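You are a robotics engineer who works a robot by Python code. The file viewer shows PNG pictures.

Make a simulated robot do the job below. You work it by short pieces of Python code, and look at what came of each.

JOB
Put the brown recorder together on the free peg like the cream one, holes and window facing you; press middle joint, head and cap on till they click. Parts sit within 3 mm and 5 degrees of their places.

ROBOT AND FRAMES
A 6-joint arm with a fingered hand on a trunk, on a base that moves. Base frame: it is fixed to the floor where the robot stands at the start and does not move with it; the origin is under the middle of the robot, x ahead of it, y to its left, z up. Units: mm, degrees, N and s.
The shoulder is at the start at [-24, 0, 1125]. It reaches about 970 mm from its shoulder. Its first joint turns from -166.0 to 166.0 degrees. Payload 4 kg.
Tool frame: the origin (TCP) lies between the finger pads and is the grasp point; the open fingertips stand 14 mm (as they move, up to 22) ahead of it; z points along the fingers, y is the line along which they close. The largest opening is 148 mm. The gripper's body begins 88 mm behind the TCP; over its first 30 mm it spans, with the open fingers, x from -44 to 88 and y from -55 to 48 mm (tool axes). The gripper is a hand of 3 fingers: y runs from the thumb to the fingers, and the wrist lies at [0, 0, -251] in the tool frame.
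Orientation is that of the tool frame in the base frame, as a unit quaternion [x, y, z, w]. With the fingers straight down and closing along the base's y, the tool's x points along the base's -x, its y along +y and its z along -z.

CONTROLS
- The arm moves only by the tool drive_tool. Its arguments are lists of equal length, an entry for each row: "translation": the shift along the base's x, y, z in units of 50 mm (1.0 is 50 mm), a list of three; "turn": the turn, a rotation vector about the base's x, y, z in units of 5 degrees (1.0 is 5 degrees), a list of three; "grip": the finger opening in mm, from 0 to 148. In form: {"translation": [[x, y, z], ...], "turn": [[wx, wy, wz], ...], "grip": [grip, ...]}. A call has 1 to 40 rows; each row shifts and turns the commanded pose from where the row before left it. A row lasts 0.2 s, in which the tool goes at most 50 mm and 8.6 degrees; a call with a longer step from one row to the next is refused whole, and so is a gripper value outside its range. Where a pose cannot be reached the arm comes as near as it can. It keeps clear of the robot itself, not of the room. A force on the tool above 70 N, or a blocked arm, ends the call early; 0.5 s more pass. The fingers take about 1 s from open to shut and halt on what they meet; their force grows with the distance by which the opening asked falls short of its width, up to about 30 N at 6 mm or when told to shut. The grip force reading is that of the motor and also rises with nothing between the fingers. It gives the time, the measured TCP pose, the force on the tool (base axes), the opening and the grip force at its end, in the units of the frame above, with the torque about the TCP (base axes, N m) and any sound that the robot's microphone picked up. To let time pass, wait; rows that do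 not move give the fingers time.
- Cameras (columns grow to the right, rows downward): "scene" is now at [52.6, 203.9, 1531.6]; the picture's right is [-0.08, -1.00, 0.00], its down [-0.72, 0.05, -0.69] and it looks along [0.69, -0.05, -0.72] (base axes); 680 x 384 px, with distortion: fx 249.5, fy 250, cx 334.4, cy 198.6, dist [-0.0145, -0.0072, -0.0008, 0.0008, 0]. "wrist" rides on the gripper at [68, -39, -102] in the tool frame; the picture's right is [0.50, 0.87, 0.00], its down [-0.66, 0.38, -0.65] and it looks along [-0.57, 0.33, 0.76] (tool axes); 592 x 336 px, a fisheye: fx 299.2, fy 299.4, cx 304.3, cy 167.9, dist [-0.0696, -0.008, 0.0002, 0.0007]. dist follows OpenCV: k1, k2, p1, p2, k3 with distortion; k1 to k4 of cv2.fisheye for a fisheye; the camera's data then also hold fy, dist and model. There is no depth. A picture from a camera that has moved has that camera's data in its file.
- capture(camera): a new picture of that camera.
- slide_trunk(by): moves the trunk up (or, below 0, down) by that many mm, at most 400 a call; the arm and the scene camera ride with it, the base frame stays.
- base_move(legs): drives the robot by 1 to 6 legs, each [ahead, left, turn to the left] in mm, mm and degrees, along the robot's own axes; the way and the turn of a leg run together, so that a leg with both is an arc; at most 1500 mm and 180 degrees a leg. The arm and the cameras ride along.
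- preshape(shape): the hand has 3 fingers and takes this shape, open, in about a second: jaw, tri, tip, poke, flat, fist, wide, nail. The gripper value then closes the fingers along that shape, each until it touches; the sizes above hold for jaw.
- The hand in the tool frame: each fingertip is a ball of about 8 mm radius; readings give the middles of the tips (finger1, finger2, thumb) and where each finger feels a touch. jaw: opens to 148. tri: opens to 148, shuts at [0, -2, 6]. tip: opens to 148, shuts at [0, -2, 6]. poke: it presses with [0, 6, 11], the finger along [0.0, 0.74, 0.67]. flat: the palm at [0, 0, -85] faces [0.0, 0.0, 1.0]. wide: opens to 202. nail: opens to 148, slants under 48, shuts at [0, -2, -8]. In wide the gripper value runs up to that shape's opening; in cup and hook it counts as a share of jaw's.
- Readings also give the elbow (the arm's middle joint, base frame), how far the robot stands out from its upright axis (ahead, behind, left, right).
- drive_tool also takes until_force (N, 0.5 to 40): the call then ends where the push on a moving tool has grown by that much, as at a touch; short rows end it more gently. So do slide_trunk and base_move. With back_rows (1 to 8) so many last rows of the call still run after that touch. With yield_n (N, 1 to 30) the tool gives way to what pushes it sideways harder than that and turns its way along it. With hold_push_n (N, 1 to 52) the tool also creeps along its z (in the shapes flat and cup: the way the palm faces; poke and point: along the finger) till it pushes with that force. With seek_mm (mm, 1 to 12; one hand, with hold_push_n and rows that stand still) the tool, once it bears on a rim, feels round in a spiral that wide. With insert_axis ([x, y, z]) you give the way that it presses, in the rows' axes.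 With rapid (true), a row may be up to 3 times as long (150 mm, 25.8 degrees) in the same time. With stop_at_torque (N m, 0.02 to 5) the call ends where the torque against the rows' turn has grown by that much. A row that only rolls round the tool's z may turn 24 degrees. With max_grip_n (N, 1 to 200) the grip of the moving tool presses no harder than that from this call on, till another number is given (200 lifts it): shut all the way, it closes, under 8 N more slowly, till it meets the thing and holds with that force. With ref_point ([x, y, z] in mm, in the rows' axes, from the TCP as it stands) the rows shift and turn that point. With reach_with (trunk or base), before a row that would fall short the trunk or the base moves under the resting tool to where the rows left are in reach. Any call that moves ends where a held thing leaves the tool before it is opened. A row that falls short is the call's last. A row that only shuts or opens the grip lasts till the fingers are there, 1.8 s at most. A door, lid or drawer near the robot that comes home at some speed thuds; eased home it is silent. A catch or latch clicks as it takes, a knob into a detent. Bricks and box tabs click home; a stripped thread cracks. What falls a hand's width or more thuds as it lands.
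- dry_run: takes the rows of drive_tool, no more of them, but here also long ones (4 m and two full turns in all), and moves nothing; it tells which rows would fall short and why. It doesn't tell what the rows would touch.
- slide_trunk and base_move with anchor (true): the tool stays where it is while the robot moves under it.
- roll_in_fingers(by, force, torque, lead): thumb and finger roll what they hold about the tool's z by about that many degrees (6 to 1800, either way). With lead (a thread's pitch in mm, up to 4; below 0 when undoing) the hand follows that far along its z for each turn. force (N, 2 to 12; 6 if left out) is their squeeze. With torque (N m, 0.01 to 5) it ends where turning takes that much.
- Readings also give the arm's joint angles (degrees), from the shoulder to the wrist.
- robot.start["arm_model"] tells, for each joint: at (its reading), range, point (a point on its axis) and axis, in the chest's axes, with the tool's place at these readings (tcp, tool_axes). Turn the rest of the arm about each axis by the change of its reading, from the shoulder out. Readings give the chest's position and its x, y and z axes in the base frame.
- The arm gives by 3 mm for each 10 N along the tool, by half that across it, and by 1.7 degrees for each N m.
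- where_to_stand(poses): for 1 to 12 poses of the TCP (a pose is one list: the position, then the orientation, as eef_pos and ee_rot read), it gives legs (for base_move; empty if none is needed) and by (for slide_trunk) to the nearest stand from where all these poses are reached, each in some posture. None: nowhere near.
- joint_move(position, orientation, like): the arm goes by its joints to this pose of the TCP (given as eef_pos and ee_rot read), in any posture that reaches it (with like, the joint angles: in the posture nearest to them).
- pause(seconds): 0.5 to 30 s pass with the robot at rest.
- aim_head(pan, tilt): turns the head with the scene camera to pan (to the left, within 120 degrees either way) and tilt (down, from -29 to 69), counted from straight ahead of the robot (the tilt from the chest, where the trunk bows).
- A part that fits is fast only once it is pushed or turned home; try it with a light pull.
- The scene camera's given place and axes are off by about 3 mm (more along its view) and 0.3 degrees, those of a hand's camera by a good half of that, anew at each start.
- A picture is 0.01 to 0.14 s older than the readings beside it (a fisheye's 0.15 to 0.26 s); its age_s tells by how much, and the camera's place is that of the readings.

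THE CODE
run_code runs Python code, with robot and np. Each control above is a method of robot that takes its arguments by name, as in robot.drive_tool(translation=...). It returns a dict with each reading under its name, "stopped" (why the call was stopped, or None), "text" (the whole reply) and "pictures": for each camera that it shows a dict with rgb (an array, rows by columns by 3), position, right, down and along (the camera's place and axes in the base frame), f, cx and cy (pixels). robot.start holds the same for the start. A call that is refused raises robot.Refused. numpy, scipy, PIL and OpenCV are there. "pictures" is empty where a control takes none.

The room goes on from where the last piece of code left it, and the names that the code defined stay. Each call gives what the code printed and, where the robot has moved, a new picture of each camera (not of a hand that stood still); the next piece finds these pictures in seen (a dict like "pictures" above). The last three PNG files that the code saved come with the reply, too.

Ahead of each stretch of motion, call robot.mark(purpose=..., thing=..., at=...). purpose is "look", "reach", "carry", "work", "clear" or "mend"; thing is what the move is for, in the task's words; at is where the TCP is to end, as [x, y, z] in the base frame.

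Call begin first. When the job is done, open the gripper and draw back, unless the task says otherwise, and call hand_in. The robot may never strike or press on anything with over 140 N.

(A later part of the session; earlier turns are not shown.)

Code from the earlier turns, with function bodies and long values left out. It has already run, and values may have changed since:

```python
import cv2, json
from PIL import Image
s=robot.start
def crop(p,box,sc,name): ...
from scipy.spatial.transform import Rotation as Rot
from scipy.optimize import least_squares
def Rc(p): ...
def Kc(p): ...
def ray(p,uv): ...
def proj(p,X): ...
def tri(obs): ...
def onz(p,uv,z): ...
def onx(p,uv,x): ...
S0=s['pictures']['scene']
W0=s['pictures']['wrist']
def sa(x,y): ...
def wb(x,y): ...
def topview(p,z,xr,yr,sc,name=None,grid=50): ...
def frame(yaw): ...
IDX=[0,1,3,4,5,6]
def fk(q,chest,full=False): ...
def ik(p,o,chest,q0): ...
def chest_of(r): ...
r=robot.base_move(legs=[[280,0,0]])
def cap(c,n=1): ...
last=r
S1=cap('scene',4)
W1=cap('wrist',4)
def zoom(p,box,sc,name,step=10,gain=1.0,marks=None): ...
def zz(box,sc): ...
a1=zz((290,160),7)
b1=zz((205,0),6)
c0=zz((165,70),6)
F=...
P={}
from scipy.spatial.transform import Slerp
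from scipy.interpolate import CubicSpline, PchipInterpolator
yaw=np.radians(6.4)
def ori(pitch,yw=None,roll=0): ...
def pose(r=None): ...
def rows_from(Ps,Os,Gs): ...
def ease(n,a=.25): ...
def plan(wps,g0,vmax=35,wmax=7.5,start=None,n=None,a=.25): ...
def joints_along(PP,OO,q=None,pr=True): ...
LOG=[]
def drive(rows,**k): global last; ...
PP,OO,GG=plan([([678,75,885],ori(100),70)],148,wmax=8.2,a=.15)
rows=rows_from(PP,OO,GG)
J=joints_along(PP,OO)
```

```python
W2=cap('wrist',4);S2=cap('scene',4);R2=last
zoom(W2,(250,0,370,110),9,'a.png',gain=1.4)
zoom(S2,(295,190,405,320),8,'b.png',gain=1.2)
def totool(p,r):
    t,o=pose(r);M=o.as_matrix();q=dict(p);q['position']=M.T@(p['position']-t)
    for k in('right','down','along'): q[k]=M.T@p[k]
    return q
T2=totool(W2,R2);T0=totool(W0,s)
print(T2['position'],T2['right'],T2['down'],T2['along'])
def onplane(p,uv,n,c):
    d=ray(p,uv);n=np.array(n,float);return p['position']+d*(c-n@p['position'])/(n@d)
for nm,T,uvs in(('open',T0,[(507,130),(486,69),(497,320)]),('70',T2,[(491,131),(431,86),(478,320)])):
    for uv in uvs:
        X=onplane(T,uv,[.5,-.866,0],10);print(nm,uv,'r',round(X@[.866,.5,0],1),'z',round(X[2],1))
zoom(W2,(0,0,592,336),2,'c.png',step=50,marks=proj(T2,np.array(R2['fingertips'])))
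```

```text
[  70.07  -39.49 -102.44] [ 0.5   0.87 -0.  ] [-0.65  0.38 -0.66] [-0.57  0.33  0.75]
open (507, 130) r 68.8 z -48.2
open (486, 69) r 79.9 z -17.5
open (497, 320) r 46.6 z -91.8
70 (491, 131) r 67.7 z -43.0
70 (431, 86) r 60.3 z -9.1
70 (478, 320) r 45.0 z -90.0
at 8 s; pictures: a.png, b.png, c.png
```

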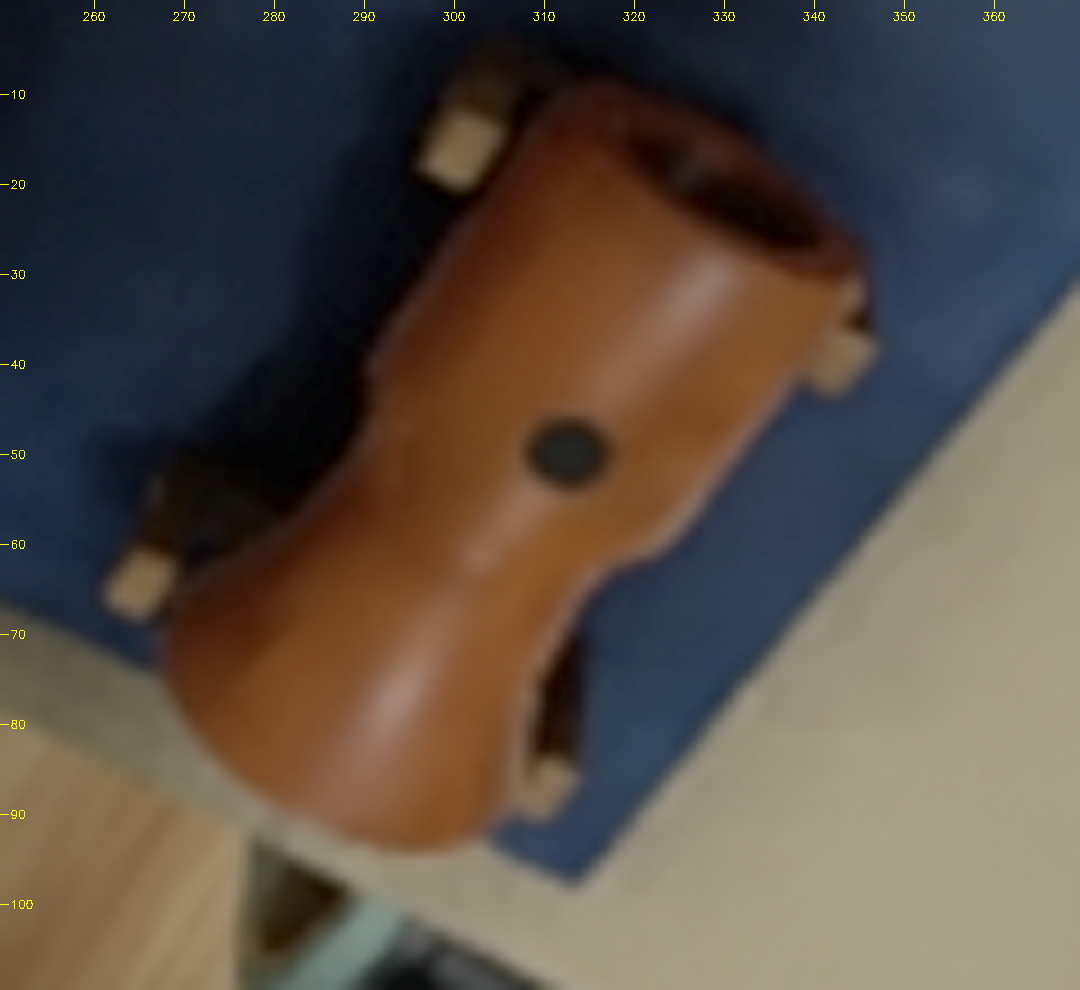

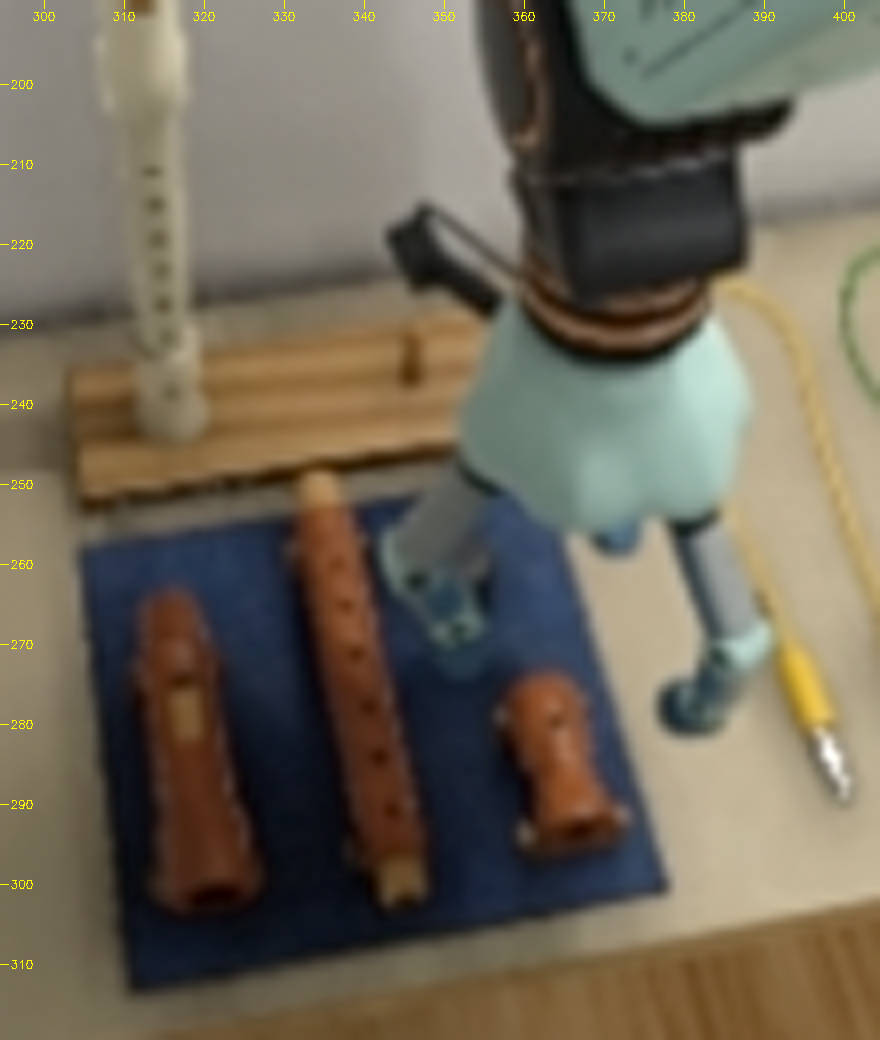

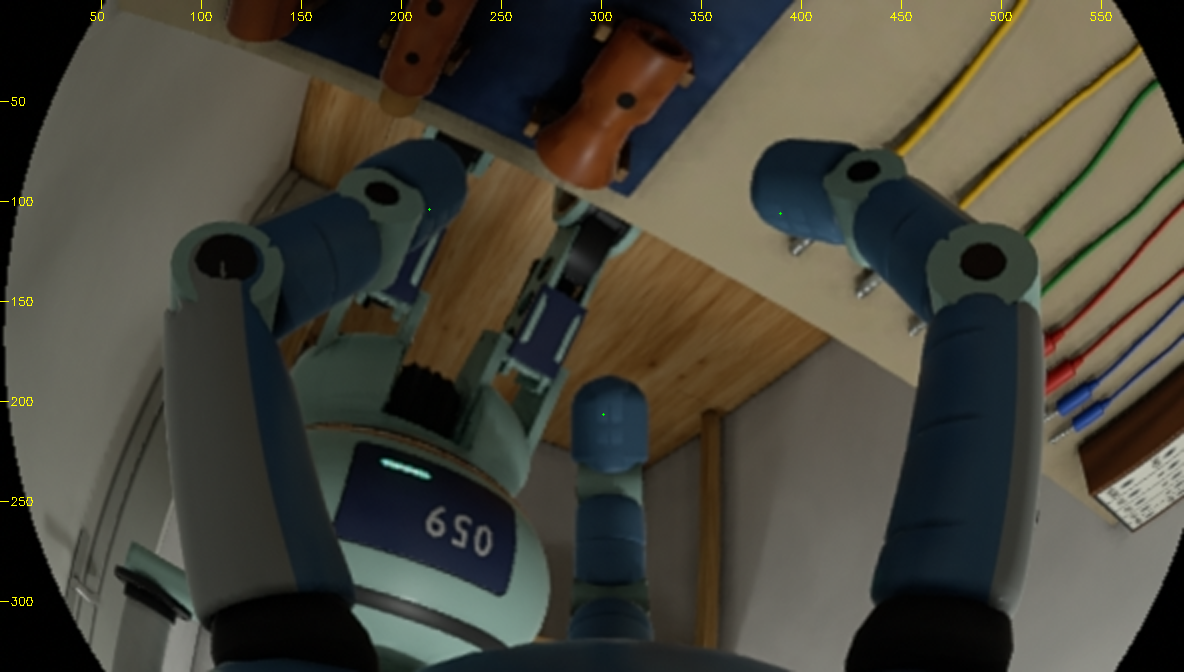

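```python
np.set_printoptions(precision=3,suppress=True,linewidth=160)
for p,rr in((W0,s),(W1,r),(W2,R2)):
    T=totool(p,rr);print(T['position'],T['right'],T['down'],T['along'],'fk',fk(np.array(rr['joint angles']),chest_of(rr))[0]-rr['eef_pos'])
x=robot.capture(camera='wrist');print({k:v for k,v in x.items() if k not in('pictures','text')});print(x['text'])
print(S1['position'],S2['position'],S1['along'],S2['along'],R2['chest position'],R2['robot x, y, heading'])
zoom(W2,(105,0,255,70),8,'a.png',gain=1.5)
zoom(W0,(185,85,230,140),18,'b.png',gain=1.4,step=5)
```

```text
[  66.979  -37.266 -101.966] [0.498 0.867 0.001] [-0.655  0.376 -0.656] [-0.569  0.326  0.755] fk [ 1.37   0.451 -0.411]
[  67.728  -36.036 -102.1  ] [0.5   0.866 0.001] [-0.655  0.379 -0.654] [-0.567  0.326  0.756] fk [-1.243  1.396  0.541]
[  70.073  -39.486 -102.44 ] [ 0.5    0.866 -0.001] [-0.654  0.377 -0.657] [-0.568  0.328  0.754] fk [ 0.471 -0.246 -0.315]
{'stopped': None, 'taken': ''}
taken
[ 333.1  203.3 1531.6] [ 333.9  203.2 1531.6] [ 0.693 -0.055 -0.719] [ 0.692 -0.055 -0.72 ] [226.3, -0.5, 1129.4] [279.5, -0.7, -0.3]
at 8 s; pictures: a.png, b.png
```

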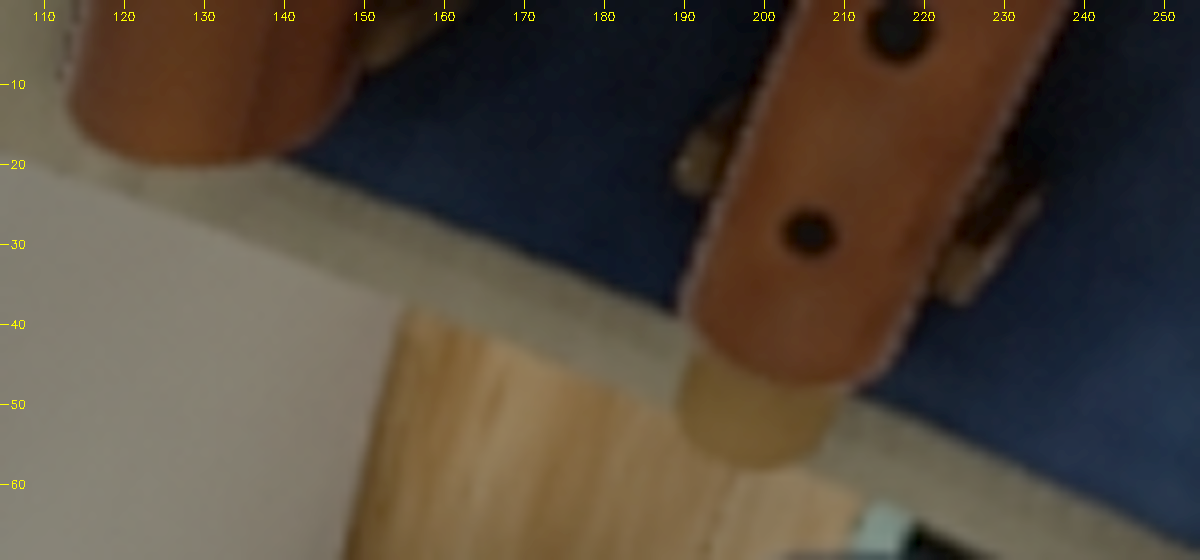

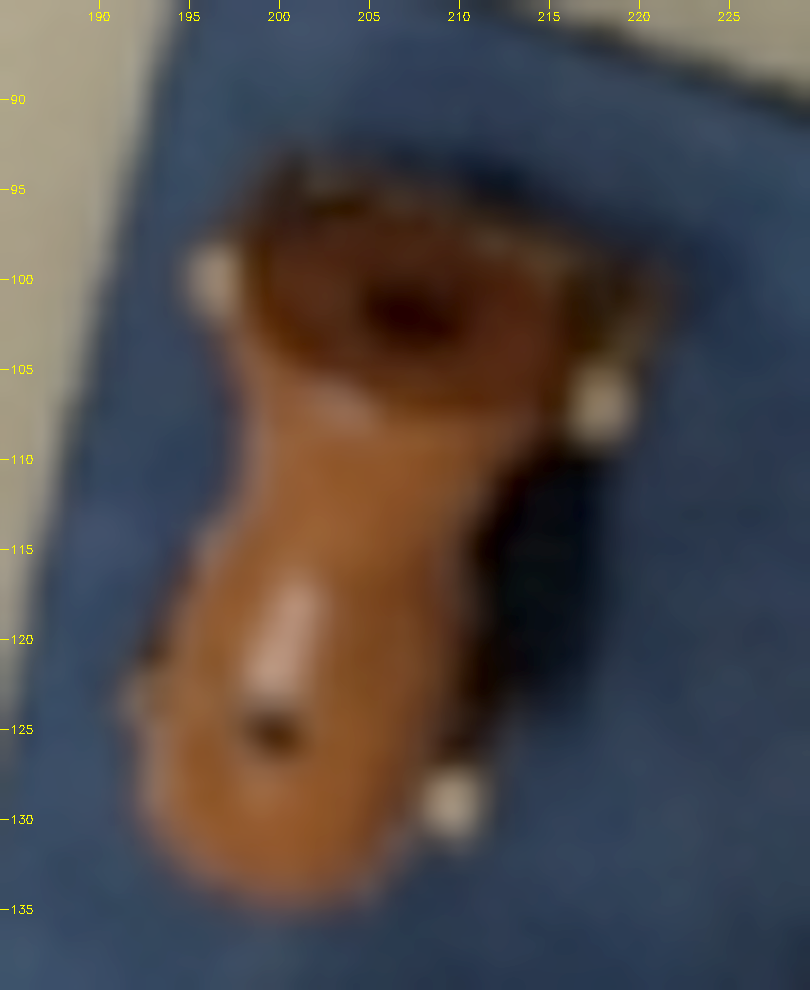

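```python
V={'W0':W0,'W1':W1,'W2':W2,'S0':S0,'S1':S1,'S2':S2}
a2=zz((250,0),9);a3=zz((105,0),8);b3=zz((185,85),18);s2=zz((295,190),8)
OB={}
nm={id(v):k for k,v in V.items()}
for k,o in F.items(): OB[k]=[(nm[id(p)],uv) for p,uv in o]
OB['foot hole']=[('W0',b3(272,735)),('S1',a1(524,838)),('W2',a2(568,454)),('S2',s2(557,720))]
OB['pin FL']=[('W0',b3(452,803)),('W2',a2(461,151))]
OB['pin NL']=[('W0',b3(600,405)),('W2',a2(140,585))]
OB['pin NR']=[('W0',b3(215,283)),('W2',a2(543,787))]
OB['pin FR']=[('W0',b3(143,700)),('W2',a2(837,360))]
OB['mat FR']+=[('W2',a2(580,887)),('S0',sa(568,768)),('S2',s2(668,890))]
OB['mat FL']+=[('S0',sa(245,812)),('S2',s2(130,993))]
OB['mat BL']+=[('S0',sa(215,600)),('S1',a1(104,689)),('S2',s2(79,549))]
OB['mat BR']+=[('S0',sa(498,565)),('S1',a1(512,622))]
OB['m h6']+=[('W2',a3(809,233)),('S2',s2(391,808))]
OB['m h5']+=[('W2',a3(896,33)),('S2',s2(380,756))]
OB['m h3']+=[('S1',a1(346,780))];OB['m h2']+=[('S1',a1(338,738))]
OB['window']+=[('S1',a1(196,803))];OB['peg top']+=[('S1',a1(398,495))]
OB['stand FR top']+=[('S1',a1(491,590))];OB['stand FL top']+=[('S1',a1(104,647))];OB['stand BL top']+=[('S1',a1(94,537))];OB['stand BR top']+=[('S1',a1(470,480))]
def adj(p,m,e):
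    q=dict(p);R=Rc(p);dR=Rot.from_rotvec(np.radians(m[3:]+e[3:])).as_matrix()
    q['position']=p['position']+R.T@m[:3]+e[:3];R2_=dR@R
    u,_,vt=np.linalg.svd(R2_);R2_=u@vt
    q['right'],q['down'],q['along']=R2_;return q
def BA(OB,V,extra=None):
    vk=list(V);pk=list(OB);X0=np.array([tri([(V[v],uv) for v,uv in OB[k]])[0] for k in pk])
    def un(x): return x[:6],x[6:12],x[12:12+6*len(vk)].reshape(-1,6),x[12+6*len(vk):].reshape(-1,3)
    byv={v:[(i,uv) for i,k in enumerate(pk) for vv,uv in OB[k] if vv==v] for v in vk}
    def f(x):
        mw,ms,E,X=un(x);res=[mw[:3]/1.5,mw[3:]/.2,ms[:3]/[2.5,2.5,4],ms[3:]/.3,(E[:,:3]/[.9,.9,.4]).ravel(),(E[:,3:]/.08).ravel()]
        for j,v in enumerate(vk):
            if not byv[v]: continue
            q=adj(V[v],mw if v[0]=='W' else ms,E[j]);I=[i for i,_ in byv[v]];U=np.array([u for _,u in byv[v]])
            res.append(((proj(q,X[I])-U)/.35).ravel())
        if extra: res.append(extra(dict(zip(pk,X))))
        return np.concatenate(res)
    x0=np.r_[np.zeros(12+6*len(vk)),X0.ravel()];r=least_squares(f,x0,loss='soft_l1')
    mw,ms,E,X=un(r.x);print('cost',r.cost,'mw',mw,'ms',ms)
    return dict(zip(pk,X)),{v:adj(V[v],mw if v[0]=='W' else ms,E[j]) for j,v in enumerate(vk)},mw,ms,dict(zip(vk,E))
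def extra(X):
    m=np.array([X[k][2] for k in('mat BR','mat BL','mat FR','mat FL')]);st=np.array([X[k][2] for k in('stand FR top','stand FL top','stand BR top','stand BL top','peg base')])
    return np.r_[(m-m.mean())/.5,(st-st.mean())/.5,(X['peg top']-X['peg base'])[:2]/.5]
P,VA,mw,ms,E=BA(OB,V,extra)
for k in P: print(k,P[k].round(1))
print(E)
for a,b in (('mat BL','mat BR'),('mat FL','mat FR'),('stand FL top','stand FR top'),('stand BL top','stand BR top')):
    d=P[a]-P[b];print(np.degrees(np.arctan2(-d[0],d[1])),np.linalg.norm(d))
```

```text
cost 26.25774271001105 mw [-0.956  3.865  1.289  0.024 -0.045  0.075] ms [ 0.189  2.435 -1.529 -0.132 -0.239  0.259]
mat BR [813.6  60.1 766.3]
mat BL [791.7 267.  766.5]
stand FR top [830.3  67.2 777.6]
stand BR top [898.8  73.5 777.5]
stand FL top [808.4 262.6 777.6]
stand BL top [877.6 271.3 777.5]
table BL [902.2 374.5 762.8]
peg top [860.6 114.2 817.5]
peg base [860.6 114.4 777.6]
cap top [759.  106.  793.2]
m h1 [755.5 157.4 800.5]
m h2 [735.5 155.4 801.6]
m h3 [715.5 153.5 800.3]
window [707.2 222.5 803.1]
c foot hole [834.7 222.4 817. ]
c h6 [837.2 222.7 853.4]
c h5 [837.1 222.9 874.4]
c h4 [836.7 222.6 895.2]
foot hole [679.6  79.3 804.3]
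m h6 [650.5 146.6 800.2]
m h5 [671.3 148.7 800.7]
mat FR [625.2  40.4 766.3]
mat FL [603.1 247.5 766.4]
cream cap top [ 844.8  224.1 1114. ]
cream win [ 844.9  224.9 1042.5]
pin FL [689.4  97.4 790. ]
pin NL [642.4  95.6 789.6]
pin NR [646.5  58.2 790.1]
pin FR [692.9  65.4 790.2]
{'W0': array([ 0.25 ,  0.638,  0.022, -0.017, -0.023,  0.012]), 'W1': array([ 0.203, -0.562, -0.012,  0.014,  0.007, -0.002]), 'W2': array([-0.233, -0.035,  0.011,  0.006,  0.009,  0.001]), 'S0': array([-0.248, -0.082,  0.005,  0.011, -0.016, -0.006]), 'S1': array([ 0.034,  0.053, -0.05 , -0.011,  0.003,  0.027]), 'S2': array([-0.009,  0.02 ,  0.024, -0.009, -0.   , -0.005])}
6.050075211275139 208.0614134776677
6.112194052927557 208.25468202699233
6.397248499188785 196.60637353664256
6.104206314046925 198.89698767555888
at 8 s; pictures: none, as the robot has not moved
```

```python
yaw=np.radians(6.1);ed,el,ez=frame(yaw)
def sil(p,uv,c,a):
    d=ray(p,uv);n=np.cross(a,d);n/=np.linalg.norm(n);w=p['position']-c
    A=np.c_[a,-d];t=np.linalg.lstsq(A,w,rcond=None)[0]
    return t[0],w@n
cF=(P['pin FL']+P['pin FR'])/2;cN=(P['pin NL']+P['pin NR'])/2;print(cF,cN,np.degrees(np.arctan2(*(cF-cN)[[1,0]])))
c=cF.copy();c[2]=790
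Ls=[(545,105),(500,172),(440,255),(400,315),(368,365),(366,420),(340,470),(290,520),(230,560),(185,595),(163,650)]
Rs=[(860,275),(825,335),(785,400),(740,455),(700,510),(668,550),(615,575),(580,612),(545,670),(520,730),(508,790)]
for L in(Ls,Rs): print([tuple(np.round(sil(VA['W2'],a2(*u),c,ed),1).tolist()) for u in L])
def circ(c,a,r,n=40):
    a=np.array(a)/np.linalg.norm(a);u=np.cross(a,[0.3,0.5,0.81]);u/=np.linalg.norm(u);v=np.cross(a,u);t=np.linspace(0,2*np.pi,n,endpoint=False)
    return c+r*(np.outer(np.cos(t),u)+np.outer(np.sin(t),v))
def fitcirc(obs,a,x0):
    def f(x):
        res=[]
        for p,uvs in obs:
            U=proj(p,circ(x[:3],a,x[3],400))
            for uv in uvs: res.append(np.linalg.norm(U-uv,axis=1).min())
        return np.r_[res,(x[2]-x0[2])/1.0]
    r=least_squares(f,x0,diff_step=1e-4);return r.x,np.abs(r.fun).mean()
print('top end',fitcirc([(VA['W2'],[a2(*u) for u in[(590,80),(650,82),(720,113),(790,168),(850,235),(835,278),(770,268),(690,228),(620,175),(565,110)]]),(VA['W0'],[b3(*u) for u in[(150,820),(200,885),(290,912),(375,885)]])],ed,[698,82,790,14]))
print('bell end',fitcirc([(VA['W2'],[a2(*u) for u in[(165,670),(200,745),(270,805),(350,843),(430,852),(490,830)]]),(VA['W0'],[b3(*u) for u in[(245,290),(300,370),(400,410),(500,412),(560,380),(560,320),(450,240),(350,215),(270,230)]])],ed,[640,76,790,17]))
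print(P['foot hole']-c,(P['foot hole']-c)@ed,(P['foot hole']-c)@el)
```

```text
[691.141  81.391 790.123] [644.451  76.906 789.837] 5.486890189765558
[(6.0, 12.7), (-0.6, 12.7), (-9.1, 13.0), (-15.2, 13.0), (-20.3, 13.0), (-24.6, 10.8), (-29.7, 10.4), (-35.9, 11.6), (-41.8, 14.0), (-46.7, 15.7), (-52.5, 14.9)]
[(8.1, -13.1), (2.5, -13.8), (-3.8, -14.4), (-9.7, -14.2), (-15.4, -14.3), (-19.9, -14.2), (-24.4, -12.1), (-28.9, -11.6), (-35.0, -12.1), (-40.9, -13.3), (-46.2, -15.4)]
top end (array([699.356,  82.219, 790.296,  12.878]), np.float64(0.35451846652967256))
bell end (array([641.375,  75.648, 790.151,  15.599]), np.float64(0.19638454739785105))
[-11.547  -2.056  14.314] -11.700574605031713 -0.8172199395043328
at 8 s; pictures: none, as the robot has not moved
```

```python
topF=np.array([699.3,81.8,790.2]);yF=5.8
dF,lF,_=frame(np.radians(yF))
oF=ori(105,yF,-30)
C=topF-11.4*dF+2.4*ez;gF=C-6*oF.as_matrix()[:,2];print(gF)
tgt=gF+[0,0,36]-3*dF
PP,OO,GG=plan([(tgt,oF,43)],70,vmax=20,wmax=6)
rows=rows_from(PP,OO,GG);J=joints_along(PP,OO)
robot.mark(purpose="reach",thing="foot joint of the brown recorder",at=gF.round(1).tolist())
drive(rows)
W3=cap('wrist',4);R3=last
zoom(W3,(150,0,450,240),4,'a.png',gain=1.4,step=20)
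```

```text
[689.503  80.805 798.396]
max joint step [0.08  1.72  1.357 0.338 0.545 5.491] end [-10.177  38.808 103.7    -0.332  44.985  64.55    0.   ] maxerr 3.3545193756584144e-13
{'stopped': None, 'eef_pos': [687.3, 81.1, 834.1], 'ee_rot': [0.943, 0.306, -0.127, -0.028], 'wrist_force': [-0.6, -0.1, 0.7], 'torque': [0.01, 0.0, 0.01], 'gripper_width': 41.6, 'gripper_force': 0.2, 'fingertips': [[24.1, 13.8, 6.7], [-24.2, 14.0, 6.3], [-0.4, -29.2, 6.6]], 'joint angles': [-10.3, 38.8, 0.0, 103.6, -0.3, 45.1, 64.5]}
["joints allow a turn about the tool's z of: [100.0, -230.0]"]
at 10 s; pictures: scene, wrist, a.png
```

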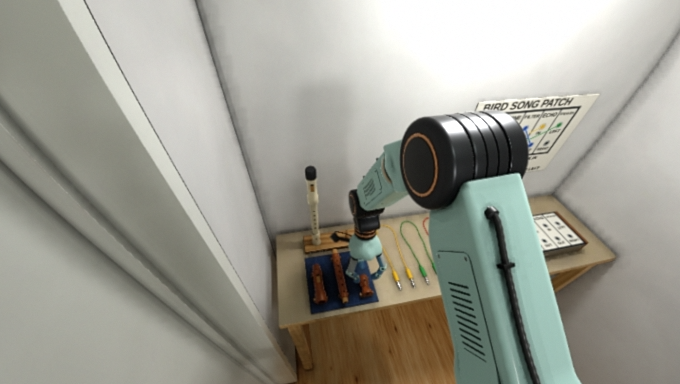

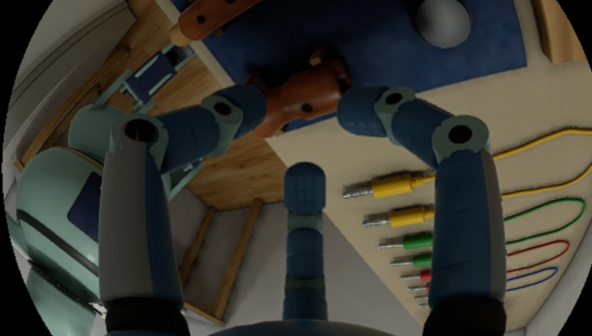

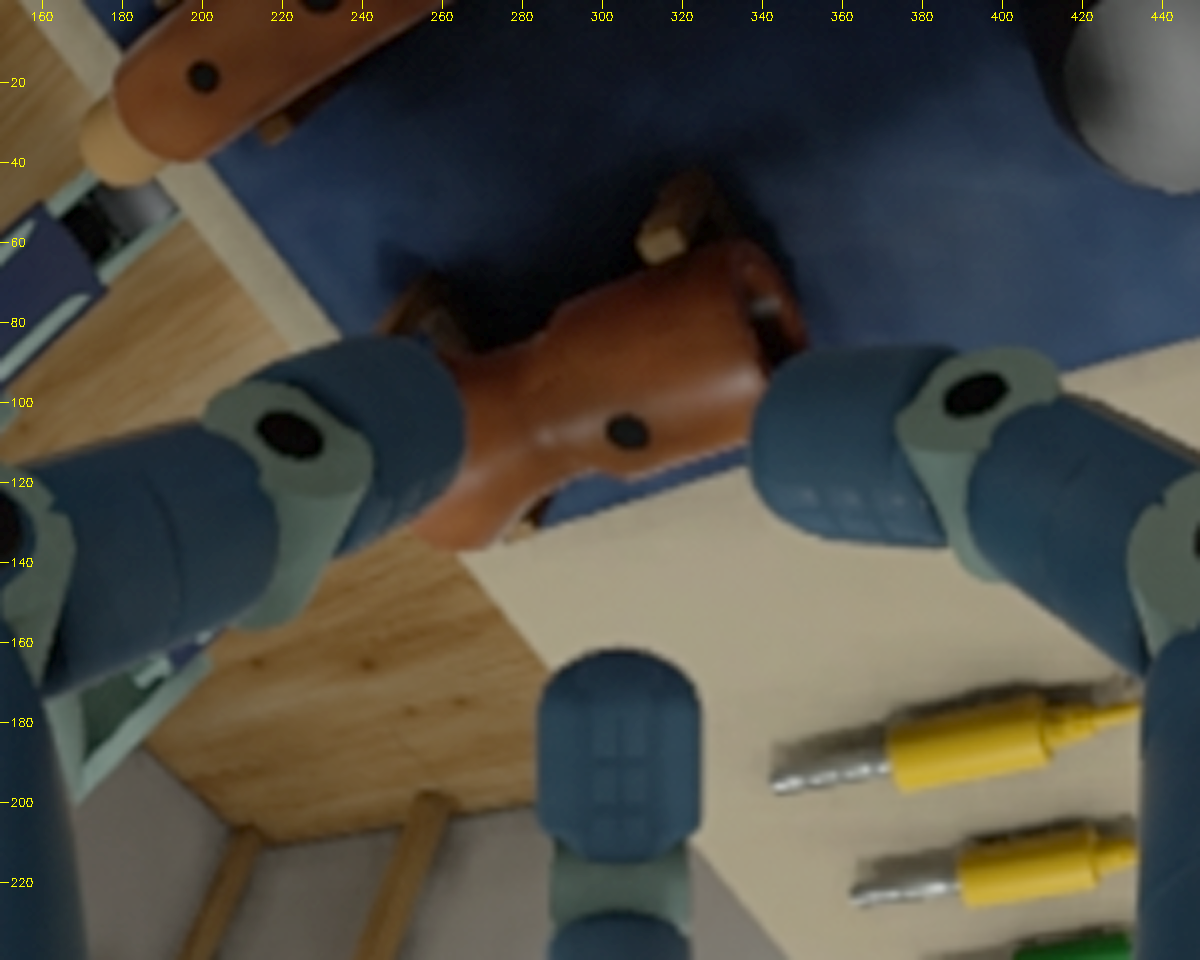

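```python
def blob(p,uv,rad=6,dark=True):
    g=p['rgb'].astype(float)[...,0];x,y=int(round(uv[0])),int(round(uv[1]))
    y0,x0=max(0,y-rad),max(0,x-rad);w=g[y0:y+rad+1,x0:x+rad+1]
    ring=np.r_[w[0],w[-1],w[:,0],w[:,-1]];lo=w.min();hi=np.percentile(ring,30)
    m=np.clip((lo+.75*(hi-lo)-w)/(.5*(hi-lo)),0,1)
    n,lab=cv2.connectedComponents((m>0).astype(np.uint8));m*=lab==lab[y-y0,x-x0]
    Y,X=np.mgrid[:w.shape[0],:w.shape[1]]
    return (x0+(X*m).sum()/m.sum(),y0+(Y*m).sum()/m.sum())
a4=zz((150,0),4);V['W3']=W3
print(blob(W3,a4(628,432),8),a4(628,432),blob(W3,a4(203,76),6),a4(203,76))
OB['foot hole']+=[('W3',a4(628,432))];OB['m h6']+=[('W3',a4(203,76))];OB['pin FL']+=[('W3',a4(661,244))]
zoom(W3,(400,0,592,100),6,'a.png',gain=1.4)
q=adj(W3,mw,np.zeros(6));print(proj(q,[P[k] for k in('foot hole','m h6','pin FL','cap top','mat BR')]),a4(661,244))
T3=totool(q,R3);print(T3['position'])
mk=np.vstack([proj(T3,circ(np.array(f),np.array(f)-T3['position'],8)) for f in R3['fingertips']])
zoom(W3,(200,50,420,230),5,'b.png',gain=1.5,marks=mk)
```

```text
(np.float64(306.573807304041), np.float64(107.74390745140497)) (306.625, 107.625) (np.float64(200.58561897702), np.float64(18.800593031875465)) (200.375, 18.625)
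[[308.709 106.485]
 [204.795  16.266]
 [317.388  60.172]
 [445.361  18.   ]
 [526.055  64.867]] (314.875, 60.625)
[  64.349  -39.057 -105.279]
at 10 s; pictures: a.png, b.png
```

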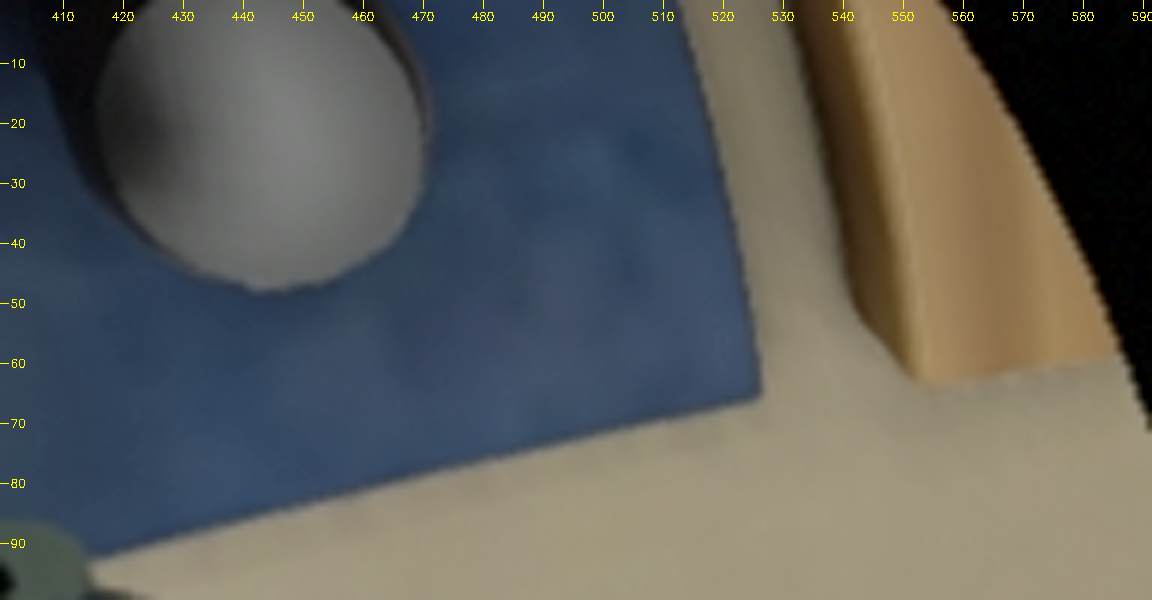

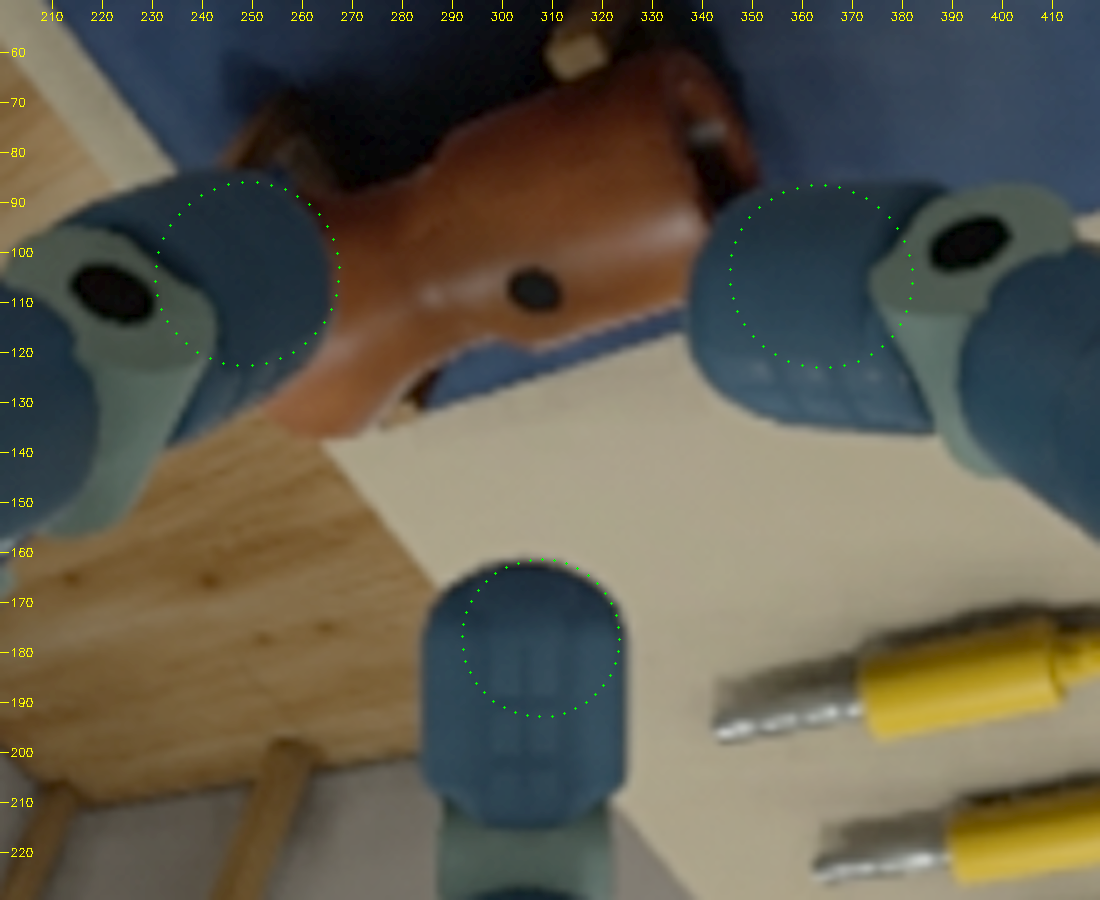

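```python
OB['cap top']+=[('W3',(442.7,20.3))];OB['mat BR']+=[('W3',(526.3,65.8))];OB['stand FR top']+=[('W3',(552.5,63.7))]
NOM=np.array([68,-39,-102.])
RR={'W0':s,'W1':r,'W2':R2,'W3':R3}
for k,rr in RR.items():
    t,o=pose(rr);print(k,'cam-implied TCP minus reading',V[k]['position']-o.apply(NOM)-t,'fk minus reading',fk(np.array(rr['joint angles']),chest_of(rr))[0]-t)
P,VA,mw,ms,E=BA(OB,V,extra);print(E)
for k in('foot hole','pin FL','pin FR','pin NL','pin NR','cap top','peg top','peg base','m h6','mat BR'): print(k,P[k].round(1),[(v,np.round(proj(VA[v],P[k])-uv,1).tolist()) for v,uv in OB[k]])
```

```text
W0 cam-implied TCP minus reading [ 1.018  1.736 -0.036] fk minus reading [ 1.37   0.451 -0.411]
W1 cam-implied TCP minus reading [0.278 2.964 0.1  ] fk minus reading [-1.243  1.396  0.541]
W2 cam-implied TCP minus reading [2.053 0.713 0.073] fk minus reading [ 0.471 -0.246 -0.315]
W3 cam-implied TCP minus reading [-0.119  0.989  1.784] fk minus reading [-0.612  0.644  0.751]
cost 32.673863424854275 mw [-0.383  4.454  0.76   0.087  0.023  0.143] ms [ 0.203  2.353 -1.016 -0.197 -0.246  0.281]
{'W0': array([ 0.592,  0.531, -0.014, -0.015, -0.015,  0.004]), 'W1': array([-0.162, -0.639,  0.055,  0.007,  0.003,  0.001]), 'W2': array([-0.568,  0.287,  0.365,  0.024,  0.011,  0.047]), 'S0': array([-0.164, -0.082,  0.012, -0.   , -0.015, -0.008]), 'S1': array([ 0.005,  0.06 , -0.055, -0.007,  0.002,  0.028]), 'S2': array([-0.039,  0.01 ,  0.019, -0.004, -0.001, -0.004]), 'W3': array([ 0.369, -0.203, -0.411, -0.003,  0.005, -0.029])}
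foot hole [679.8  79.5 806.4] [('W0', [-0.1, -0.1]), ('S1', [-0.4, 0.1]), ('W2', [0.2, -0.1]), ('S2', [-0.1, -0.1]), ('W3', [-0.2, 0.0])]
pin FL [689.5  97.6 792.1] [('W0', [0.0, -0.1]), ('W2', [-0.0, -0.2]), ('W3', [-0.0, 0.2])]
pin FR [692.9  65.7 792.6] [('W0', [0.0, 0.0]), ('W2', [0.0, 0.0])]
pin NL [642.6  95.7 791.9] [('W0', [0.2, 0.1]), ('W2', [0.1, 0.0])]
pin NR [646.7  58.5 792.3] [('W0', [0.4, 0.0]), ('W2', [0.1, 0.1])]
cap top [757.8 105.9 797.3] [('W0', [-0.2, 0.1]), ('W1', [0.1, -0.4]), ('W3', [0.1, -0.1])]
peg top [859.8 114.3 820.3] [('W0', [0.1, -0.0]), ('W1', [-0.0, 0.2]), ('S1', [0.1, 0.2])]
peg base [859.8 114.4 780.7] [('W0', [0.3, -0.0]), ('W1', [-0.3, -0.1])]
m h6 [650.4 146.2 803.2] [('W0', [-0.1, 0.2]), ('S1', [0.3, 0.0]), ('W2', [-0.4, 0.8]), ('S2', [0.1, 0.2]), ('W3', [0.4, -0.2])]
mat BR [813.4  60.2 768.9] [('W0', [-0.1, 0.0]), ('W1', [-0.0, 0.0]), ('S0', [0.4, -0.3]), ('S1', [-0.3, 0.3]), ('W3', [-0.0, -0.0])]
at 10 s; pictures: none, as the robot has not moved
```

```python
def rel(d,g,n=None,o=None,vmax=15,a=.3,**k):
    p0,o0=pose();PP,OO,GG=plan([(p0+np.array(d,float),(o*o0 if o is not None else o0),g[1] if isinstance(g,tuple) else g)],g[0] if isinstance(g,tuple) else g,vmax=vmax,n=n,a=a)
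    return drive(rows_from(PP,OO,GG),**k)
rel([2.0,-0.8,-35.3],43,n=6,until_force=6)
W4=cap('wrist',4);R4=last
zoom(W4,(190,50,430,230),5,'a.png',gain=1.6)
```

```text
{'stopped': None, 'eef_pos': [689.7, 80.2, 797.4], 'ee_rot': [0.943, 0.305, -0.128, -0.025], 'wrist_force': [-0.4, 0.1, -0.7], 'torque': [0.0, -0.03, 0.03], 'gripper_width': 43.2, 'gripper_force': 0.0, 'fingertips': [[25.5, 14.8, 5.7], [-26.1, 15.2, 5.5], [-0.4, -29.2, 6.6]], 'joint angles': [-10.0, 43.6, 0.0, 102.0, -0.4, 41.9, 64.4]}
["joints allow a turn about the tool's z of: [100.0, -230.0]"]
at 11 s; pictures: scene, wrist, a.png
```

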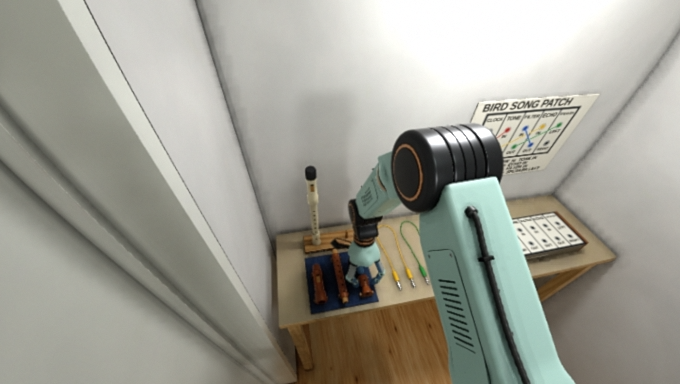

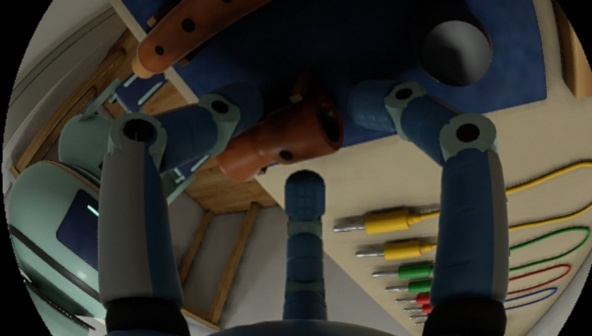

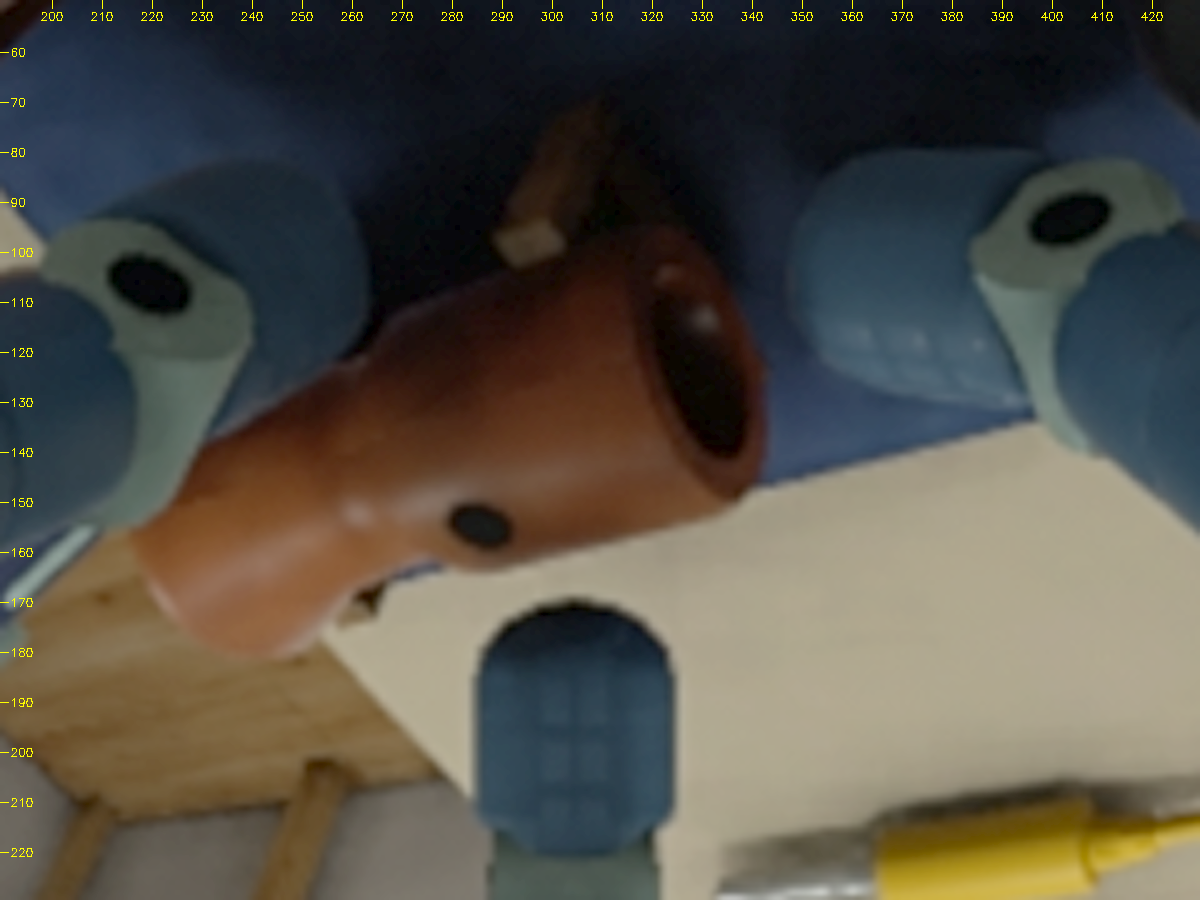

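```python
a5=zz((190,50),5);V['W4']=W4;RR['W4']=R4
OB['foot hole']+=[('W4',a5(481,527))];OB['pin FL']+=[('W4',a5(531,243))]
OB['m h6']+=[('W4',blob(W4,(159,50),6))];OB['m h5']+=[('W4',blob(W4,(187.5,25),8))]
zoom(W4,(400,0,592,130),6,'a.png',gain=1.6)
print(OB['m h6'][-1],OB['m h5'][-1])
P,VA,mw,ms,E=BA(OB,V,extra);print(E)
for k in('foot hole','pin FL','pin FR','pin NL','pin NR','cap top','peg top','peg base','m h6','m h5','mat BR'): print(k,P[k].round(1),[(v,np.round(proj(VA[v],P[k])-uv,1).tolist()) for v,uv in OB[k]])
t,o=pose(R4);tB=W4['position']+E['W4'][:3]-o.apply(NOM);print('TCP in BA frame',tB,tB-t)
tips=tB+o.apply(np.array(R4['fingertips']))
x,e=fitcirc([(VA['W4'],[a5(*u) for u in[(660,228),(700,250),(742,310),(767,400),(758,470),(728,500),(690,470),(650,410),(626,320),(630,255)]]),(VA['W2'],[a2(*u) for u in[(590,80),(650,82),(720,113),(790,168),(850,235),(835,278),(770,268),(690,228),(620,175),(565,110)]])],dF,[698,82,792,14]);print(x,e)
for f in tips: print('s,lat,h',-(f-x[:3])@dF,(f-x[:3])@lF,(f-x[:3])[2])
mk=np.vstack([proj(VA['W4'],circ(f,f-VA['W4']['position'],8)) for f in tips]+[proj(VA['W4'],circ(x[:3],dF,x[3]))])
zoom(W4,(190,50,430,230),5,'b.png',gain=1.6,marks=mk)
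```

```text
('W4', (np.float64(159.0448908296943), np.float64(49.82302183406114))) ('W4', (np.float64(188.0486546258754), np.float64(24.887209730925175)))
cost 37.403774840814826 mw [-0.407  3.658  1.128  0.075  0.004  0.135] ms [ 0.117  2.545 -1.925 -0.148 -0.226  0.271]
{'W0': array([ 0.117,  0.677, -0.023, -0.028, -0.029,  0.   ]), 'W1': array([ 0.174, -0.473,  0.038,  0.024,  0.005,  0.006]), 'W2': array([-0.067,  0.369,  0.032, -0.003, -0.003,  0.049]), 'S0': array([-0.278, -0.094,  0.001,  0.015, -0.018, -0.006]), 'S1': array([ 0.034,  0.068, -0.045, -0.014,  0.004,  0.028]), 'S2': array([ 0.005,  0.027,  0.024, -0.01 ,  0.001, -0.006]), 'W3': array([ 0.907, -0.111, -1.783, -0.011,  0.008, -0.045]), 'W4': array([-0.888, -0.386,  0.858,  0.029,  0.018,  0.009])}
foot hole [679.9  79.5 803.5] [('W0', [-0.0, -0.3]), ('S1', [-0.4, 0.1]), ('W2', [0.1, -0.3]), ('S2', [-0.1, -0.1]), ('W3', [-0.2, 0.0]), ('W4', [0.0, 0.1])]
pin FL [689.7  97.7 789.2] [('W0', [0.1, -0.2]), ('W2', [-0.1, -0.4]), ('W3', [0.0, 0.2]), ('W4', [-0.0, 0.0])]
pin FR [693.2  65.6 789.9] [('W0', [-0.1, -0.0]), ('W2', [-0.0, -0.0])]
pin NL [642.6  95.7 789.3] [('W0', [0.2, 0.1]), ('W2', [0.1, 0.0])]
pin NR [646.8  58.4 789.8] [('W0', [0.3, 0.0]), ('W2', [0.1, 0.1])]
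cap top [758.4 106.  794.4] [('W0', [-0.2, 0.1]), ('W1', [0.1, -0.3]), ('W3', [0.1, -0.0])]
peg top [860.8 114.4 817.6] [('W0', [0.1, -0.0]), ('W1', [0.0, 0.2]), ('S1', [0.1, 0.1])]
peg base [860.8 114.6 777.8] [('W0', [0.3, -0.0]), ('W1', [-0.3, -0.1])]
m h6 [650.5 146.7 800.3] [('W0', [0.0, 0.2]), ('S1', [0.3, 0.1]), ('W2', [-0.1, 0.5]), ('S2', [0.0, 0.2]), ('W3', [0.4, -0.3]), ('W4', [-0.1, 0.1])]
m h5 [671.6 148.8 800.6] [('W0', [-0.1, 0.2]), ('S1', [0.1, 0.1]), ('W2', [0.0, 0.2]), ('S2', [-0.0, 0.0]), ('W4', [0.0, -0.1])]
mat BR [814.2  60.2 766. ] [('W0', [-0.2, 0.1]), ('W1', [0.0, 0.1]), ('S0', [0.4, -0.3]), ('S1', [-0.3, 0.3]), ('W3', [-0.1, 0.0])]
TCP in BA frame [689.605  81.387 799.533] [-0.095  1.187  2.133]
[699.91   83.012 790.762  12.399] 0.5555803191270074
s,lat,h -16.58944415463664 -0.6650508087876484 -4.361033245577687
s,lat,h 26.29480754348761 -26.8176880161467 7.460156347360453
s,lat,h 26.596967128517868 24.477926277630182 6.145373548093403
at 11 s; pictures: a.png, b.png
```

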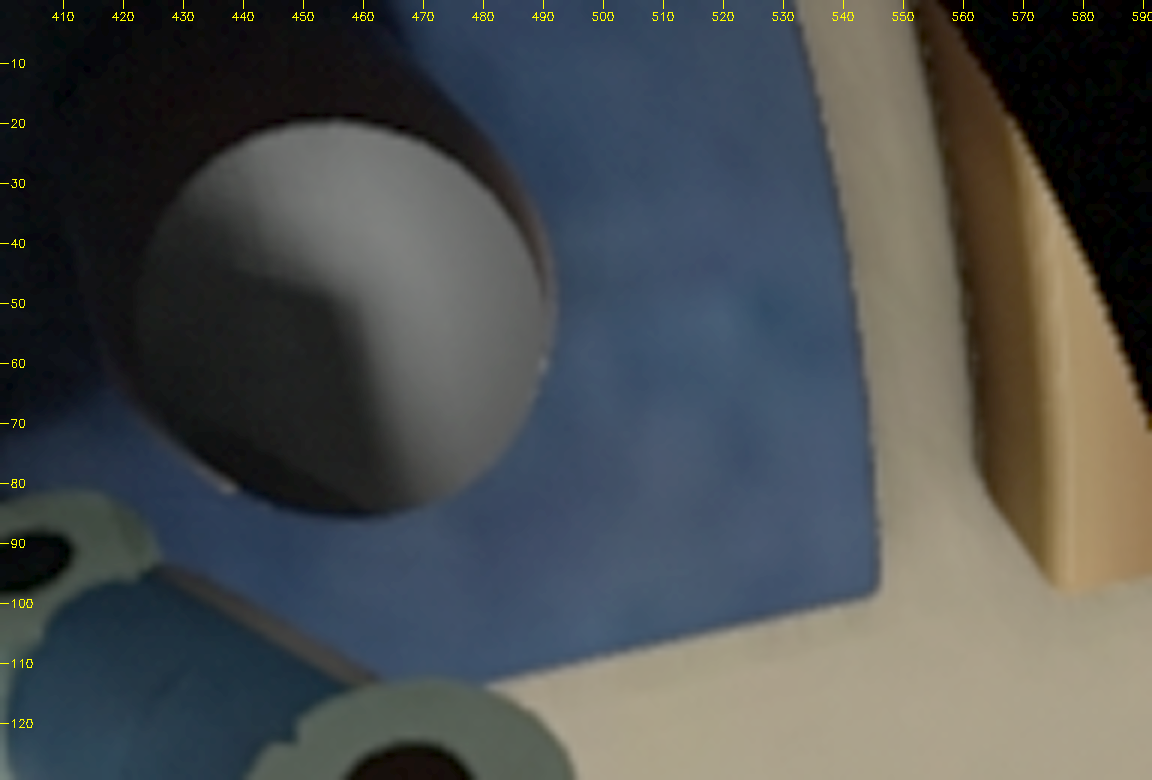

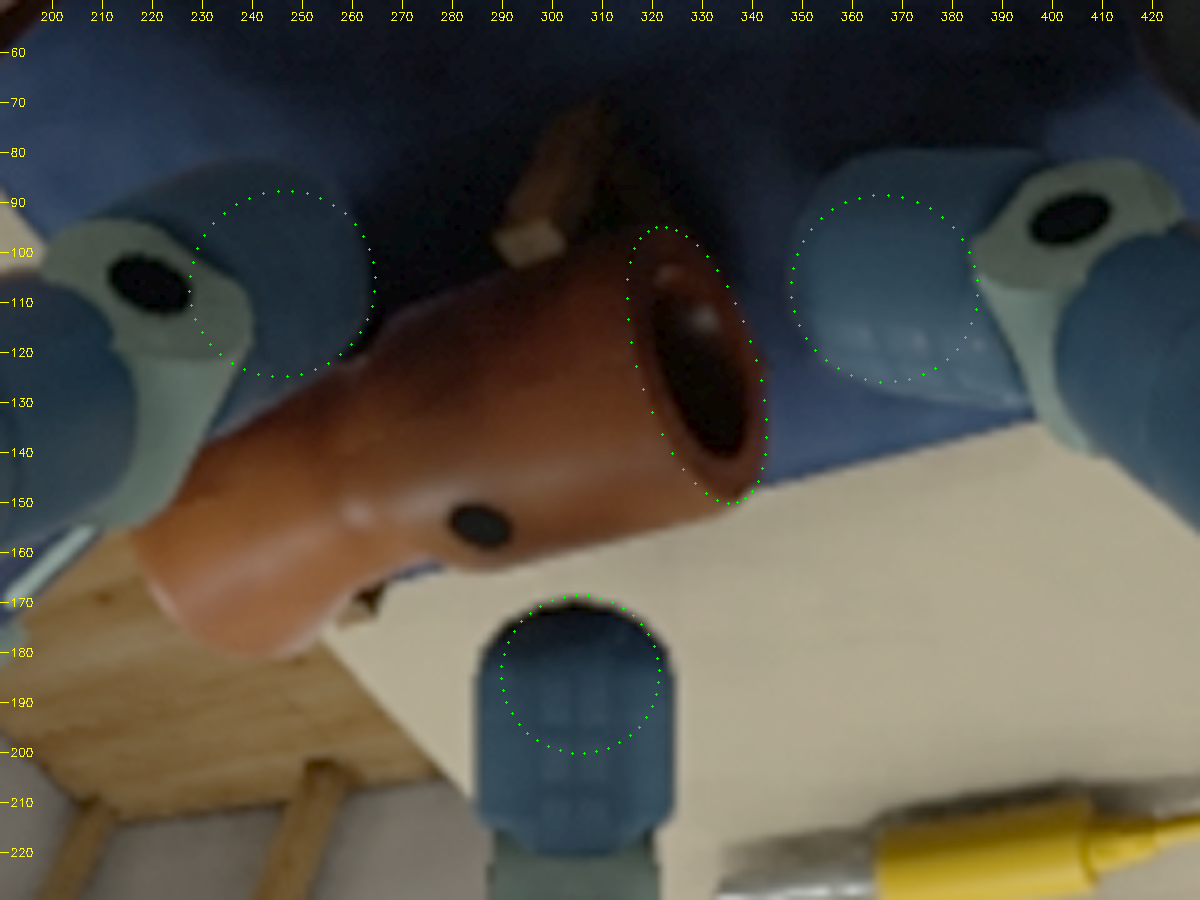

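```python
Z3=[0,0,0]
drive(dict(translation=[[0,0.5/50,-1/50],Z3,Z3,Z3],turn=[Z3]*4,grip=[43,0,0,0]),max_grip_n=8)
print(last['text'])
W5=cap('wrist',4);R5=last
zoom(W5,(190,50,430,230),5,'a.png',gain=1.6)
```

```text
{'stopped': None, 'eef_pos': [690.4, 82.3, 798.0], 'ee_rot': [0.943, 0.306, -0.127, -0.026], 'wrist_force': [-0.9, 0.4, -0.7], 'torque': [0.0, 0.03, 0.02], 'gripper_width': 22.2, 'gripper_force': 4.2, 'fingertips': [[9.9, 5.7, 5.3], [-18.4, 10.7, 4.2], [0.0, -20.1, 5.9]], 'joint angles': [-10.1, 43.6, 0.0, 102.0, -0.4, 41.8, 64.5]}
['mean force: [-0.1, 0.3, 0.34]', 'touch: [[6.3, 3.6, -1.0], [-14.8, 6.2, 6.8], [-3.1, -14.5, 6.6]]', "joints allow a turn about the tool's z of: [100.0, -230.0]"]
time: 13.3
eef_pos: [690.4, 82.3, 798.0]
ee_rot: [0.943, 0.306, -0.127, -0.026]
wrist_force: [-0.9, 0.4, -0.7]
mean force: [-0.1, 0.3, 0.34]
torque: [0.0, 0.03, 0.02]
gripper_width: 22.2
gripper_force: 4.2
shape: jaw
fingertips: [[9.9, 5.7, 5.3], [-18.4, 10.7, 4.2], [0.0, -20.1, 5.9]]
touch: [[6.3, 3.6, -1.0], [-14.8, 6.2, 6.8], [-3.1, -14.5, 6.6]]
joint angles: [-10.1, 43.6, 0.0, 102.0, -0.4, 41.8, 64.5]
elbow: [567.5, 50.6, 1331.9]
joints allow a turn about the tool's z of: [100.0, -230.0]
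trunk travel left (down, up): [-275.0, 42.0]
robot x, y, heading: [279.5, -0.7, -0.3]
stands out: [527.0, 278.0, 341.0, 260.0]
chest position: [226.2, -0.5, 1129.4]
chest axes: [[0.9912, -0.0031, -0.1322], [0.0032, 1.0, 0.0], [0.1322, -0.0004, 0.9912]]
head pan, tilt: [-4.3, 46.0]
at 13 s; pictures: scene, wrist, a.png
```

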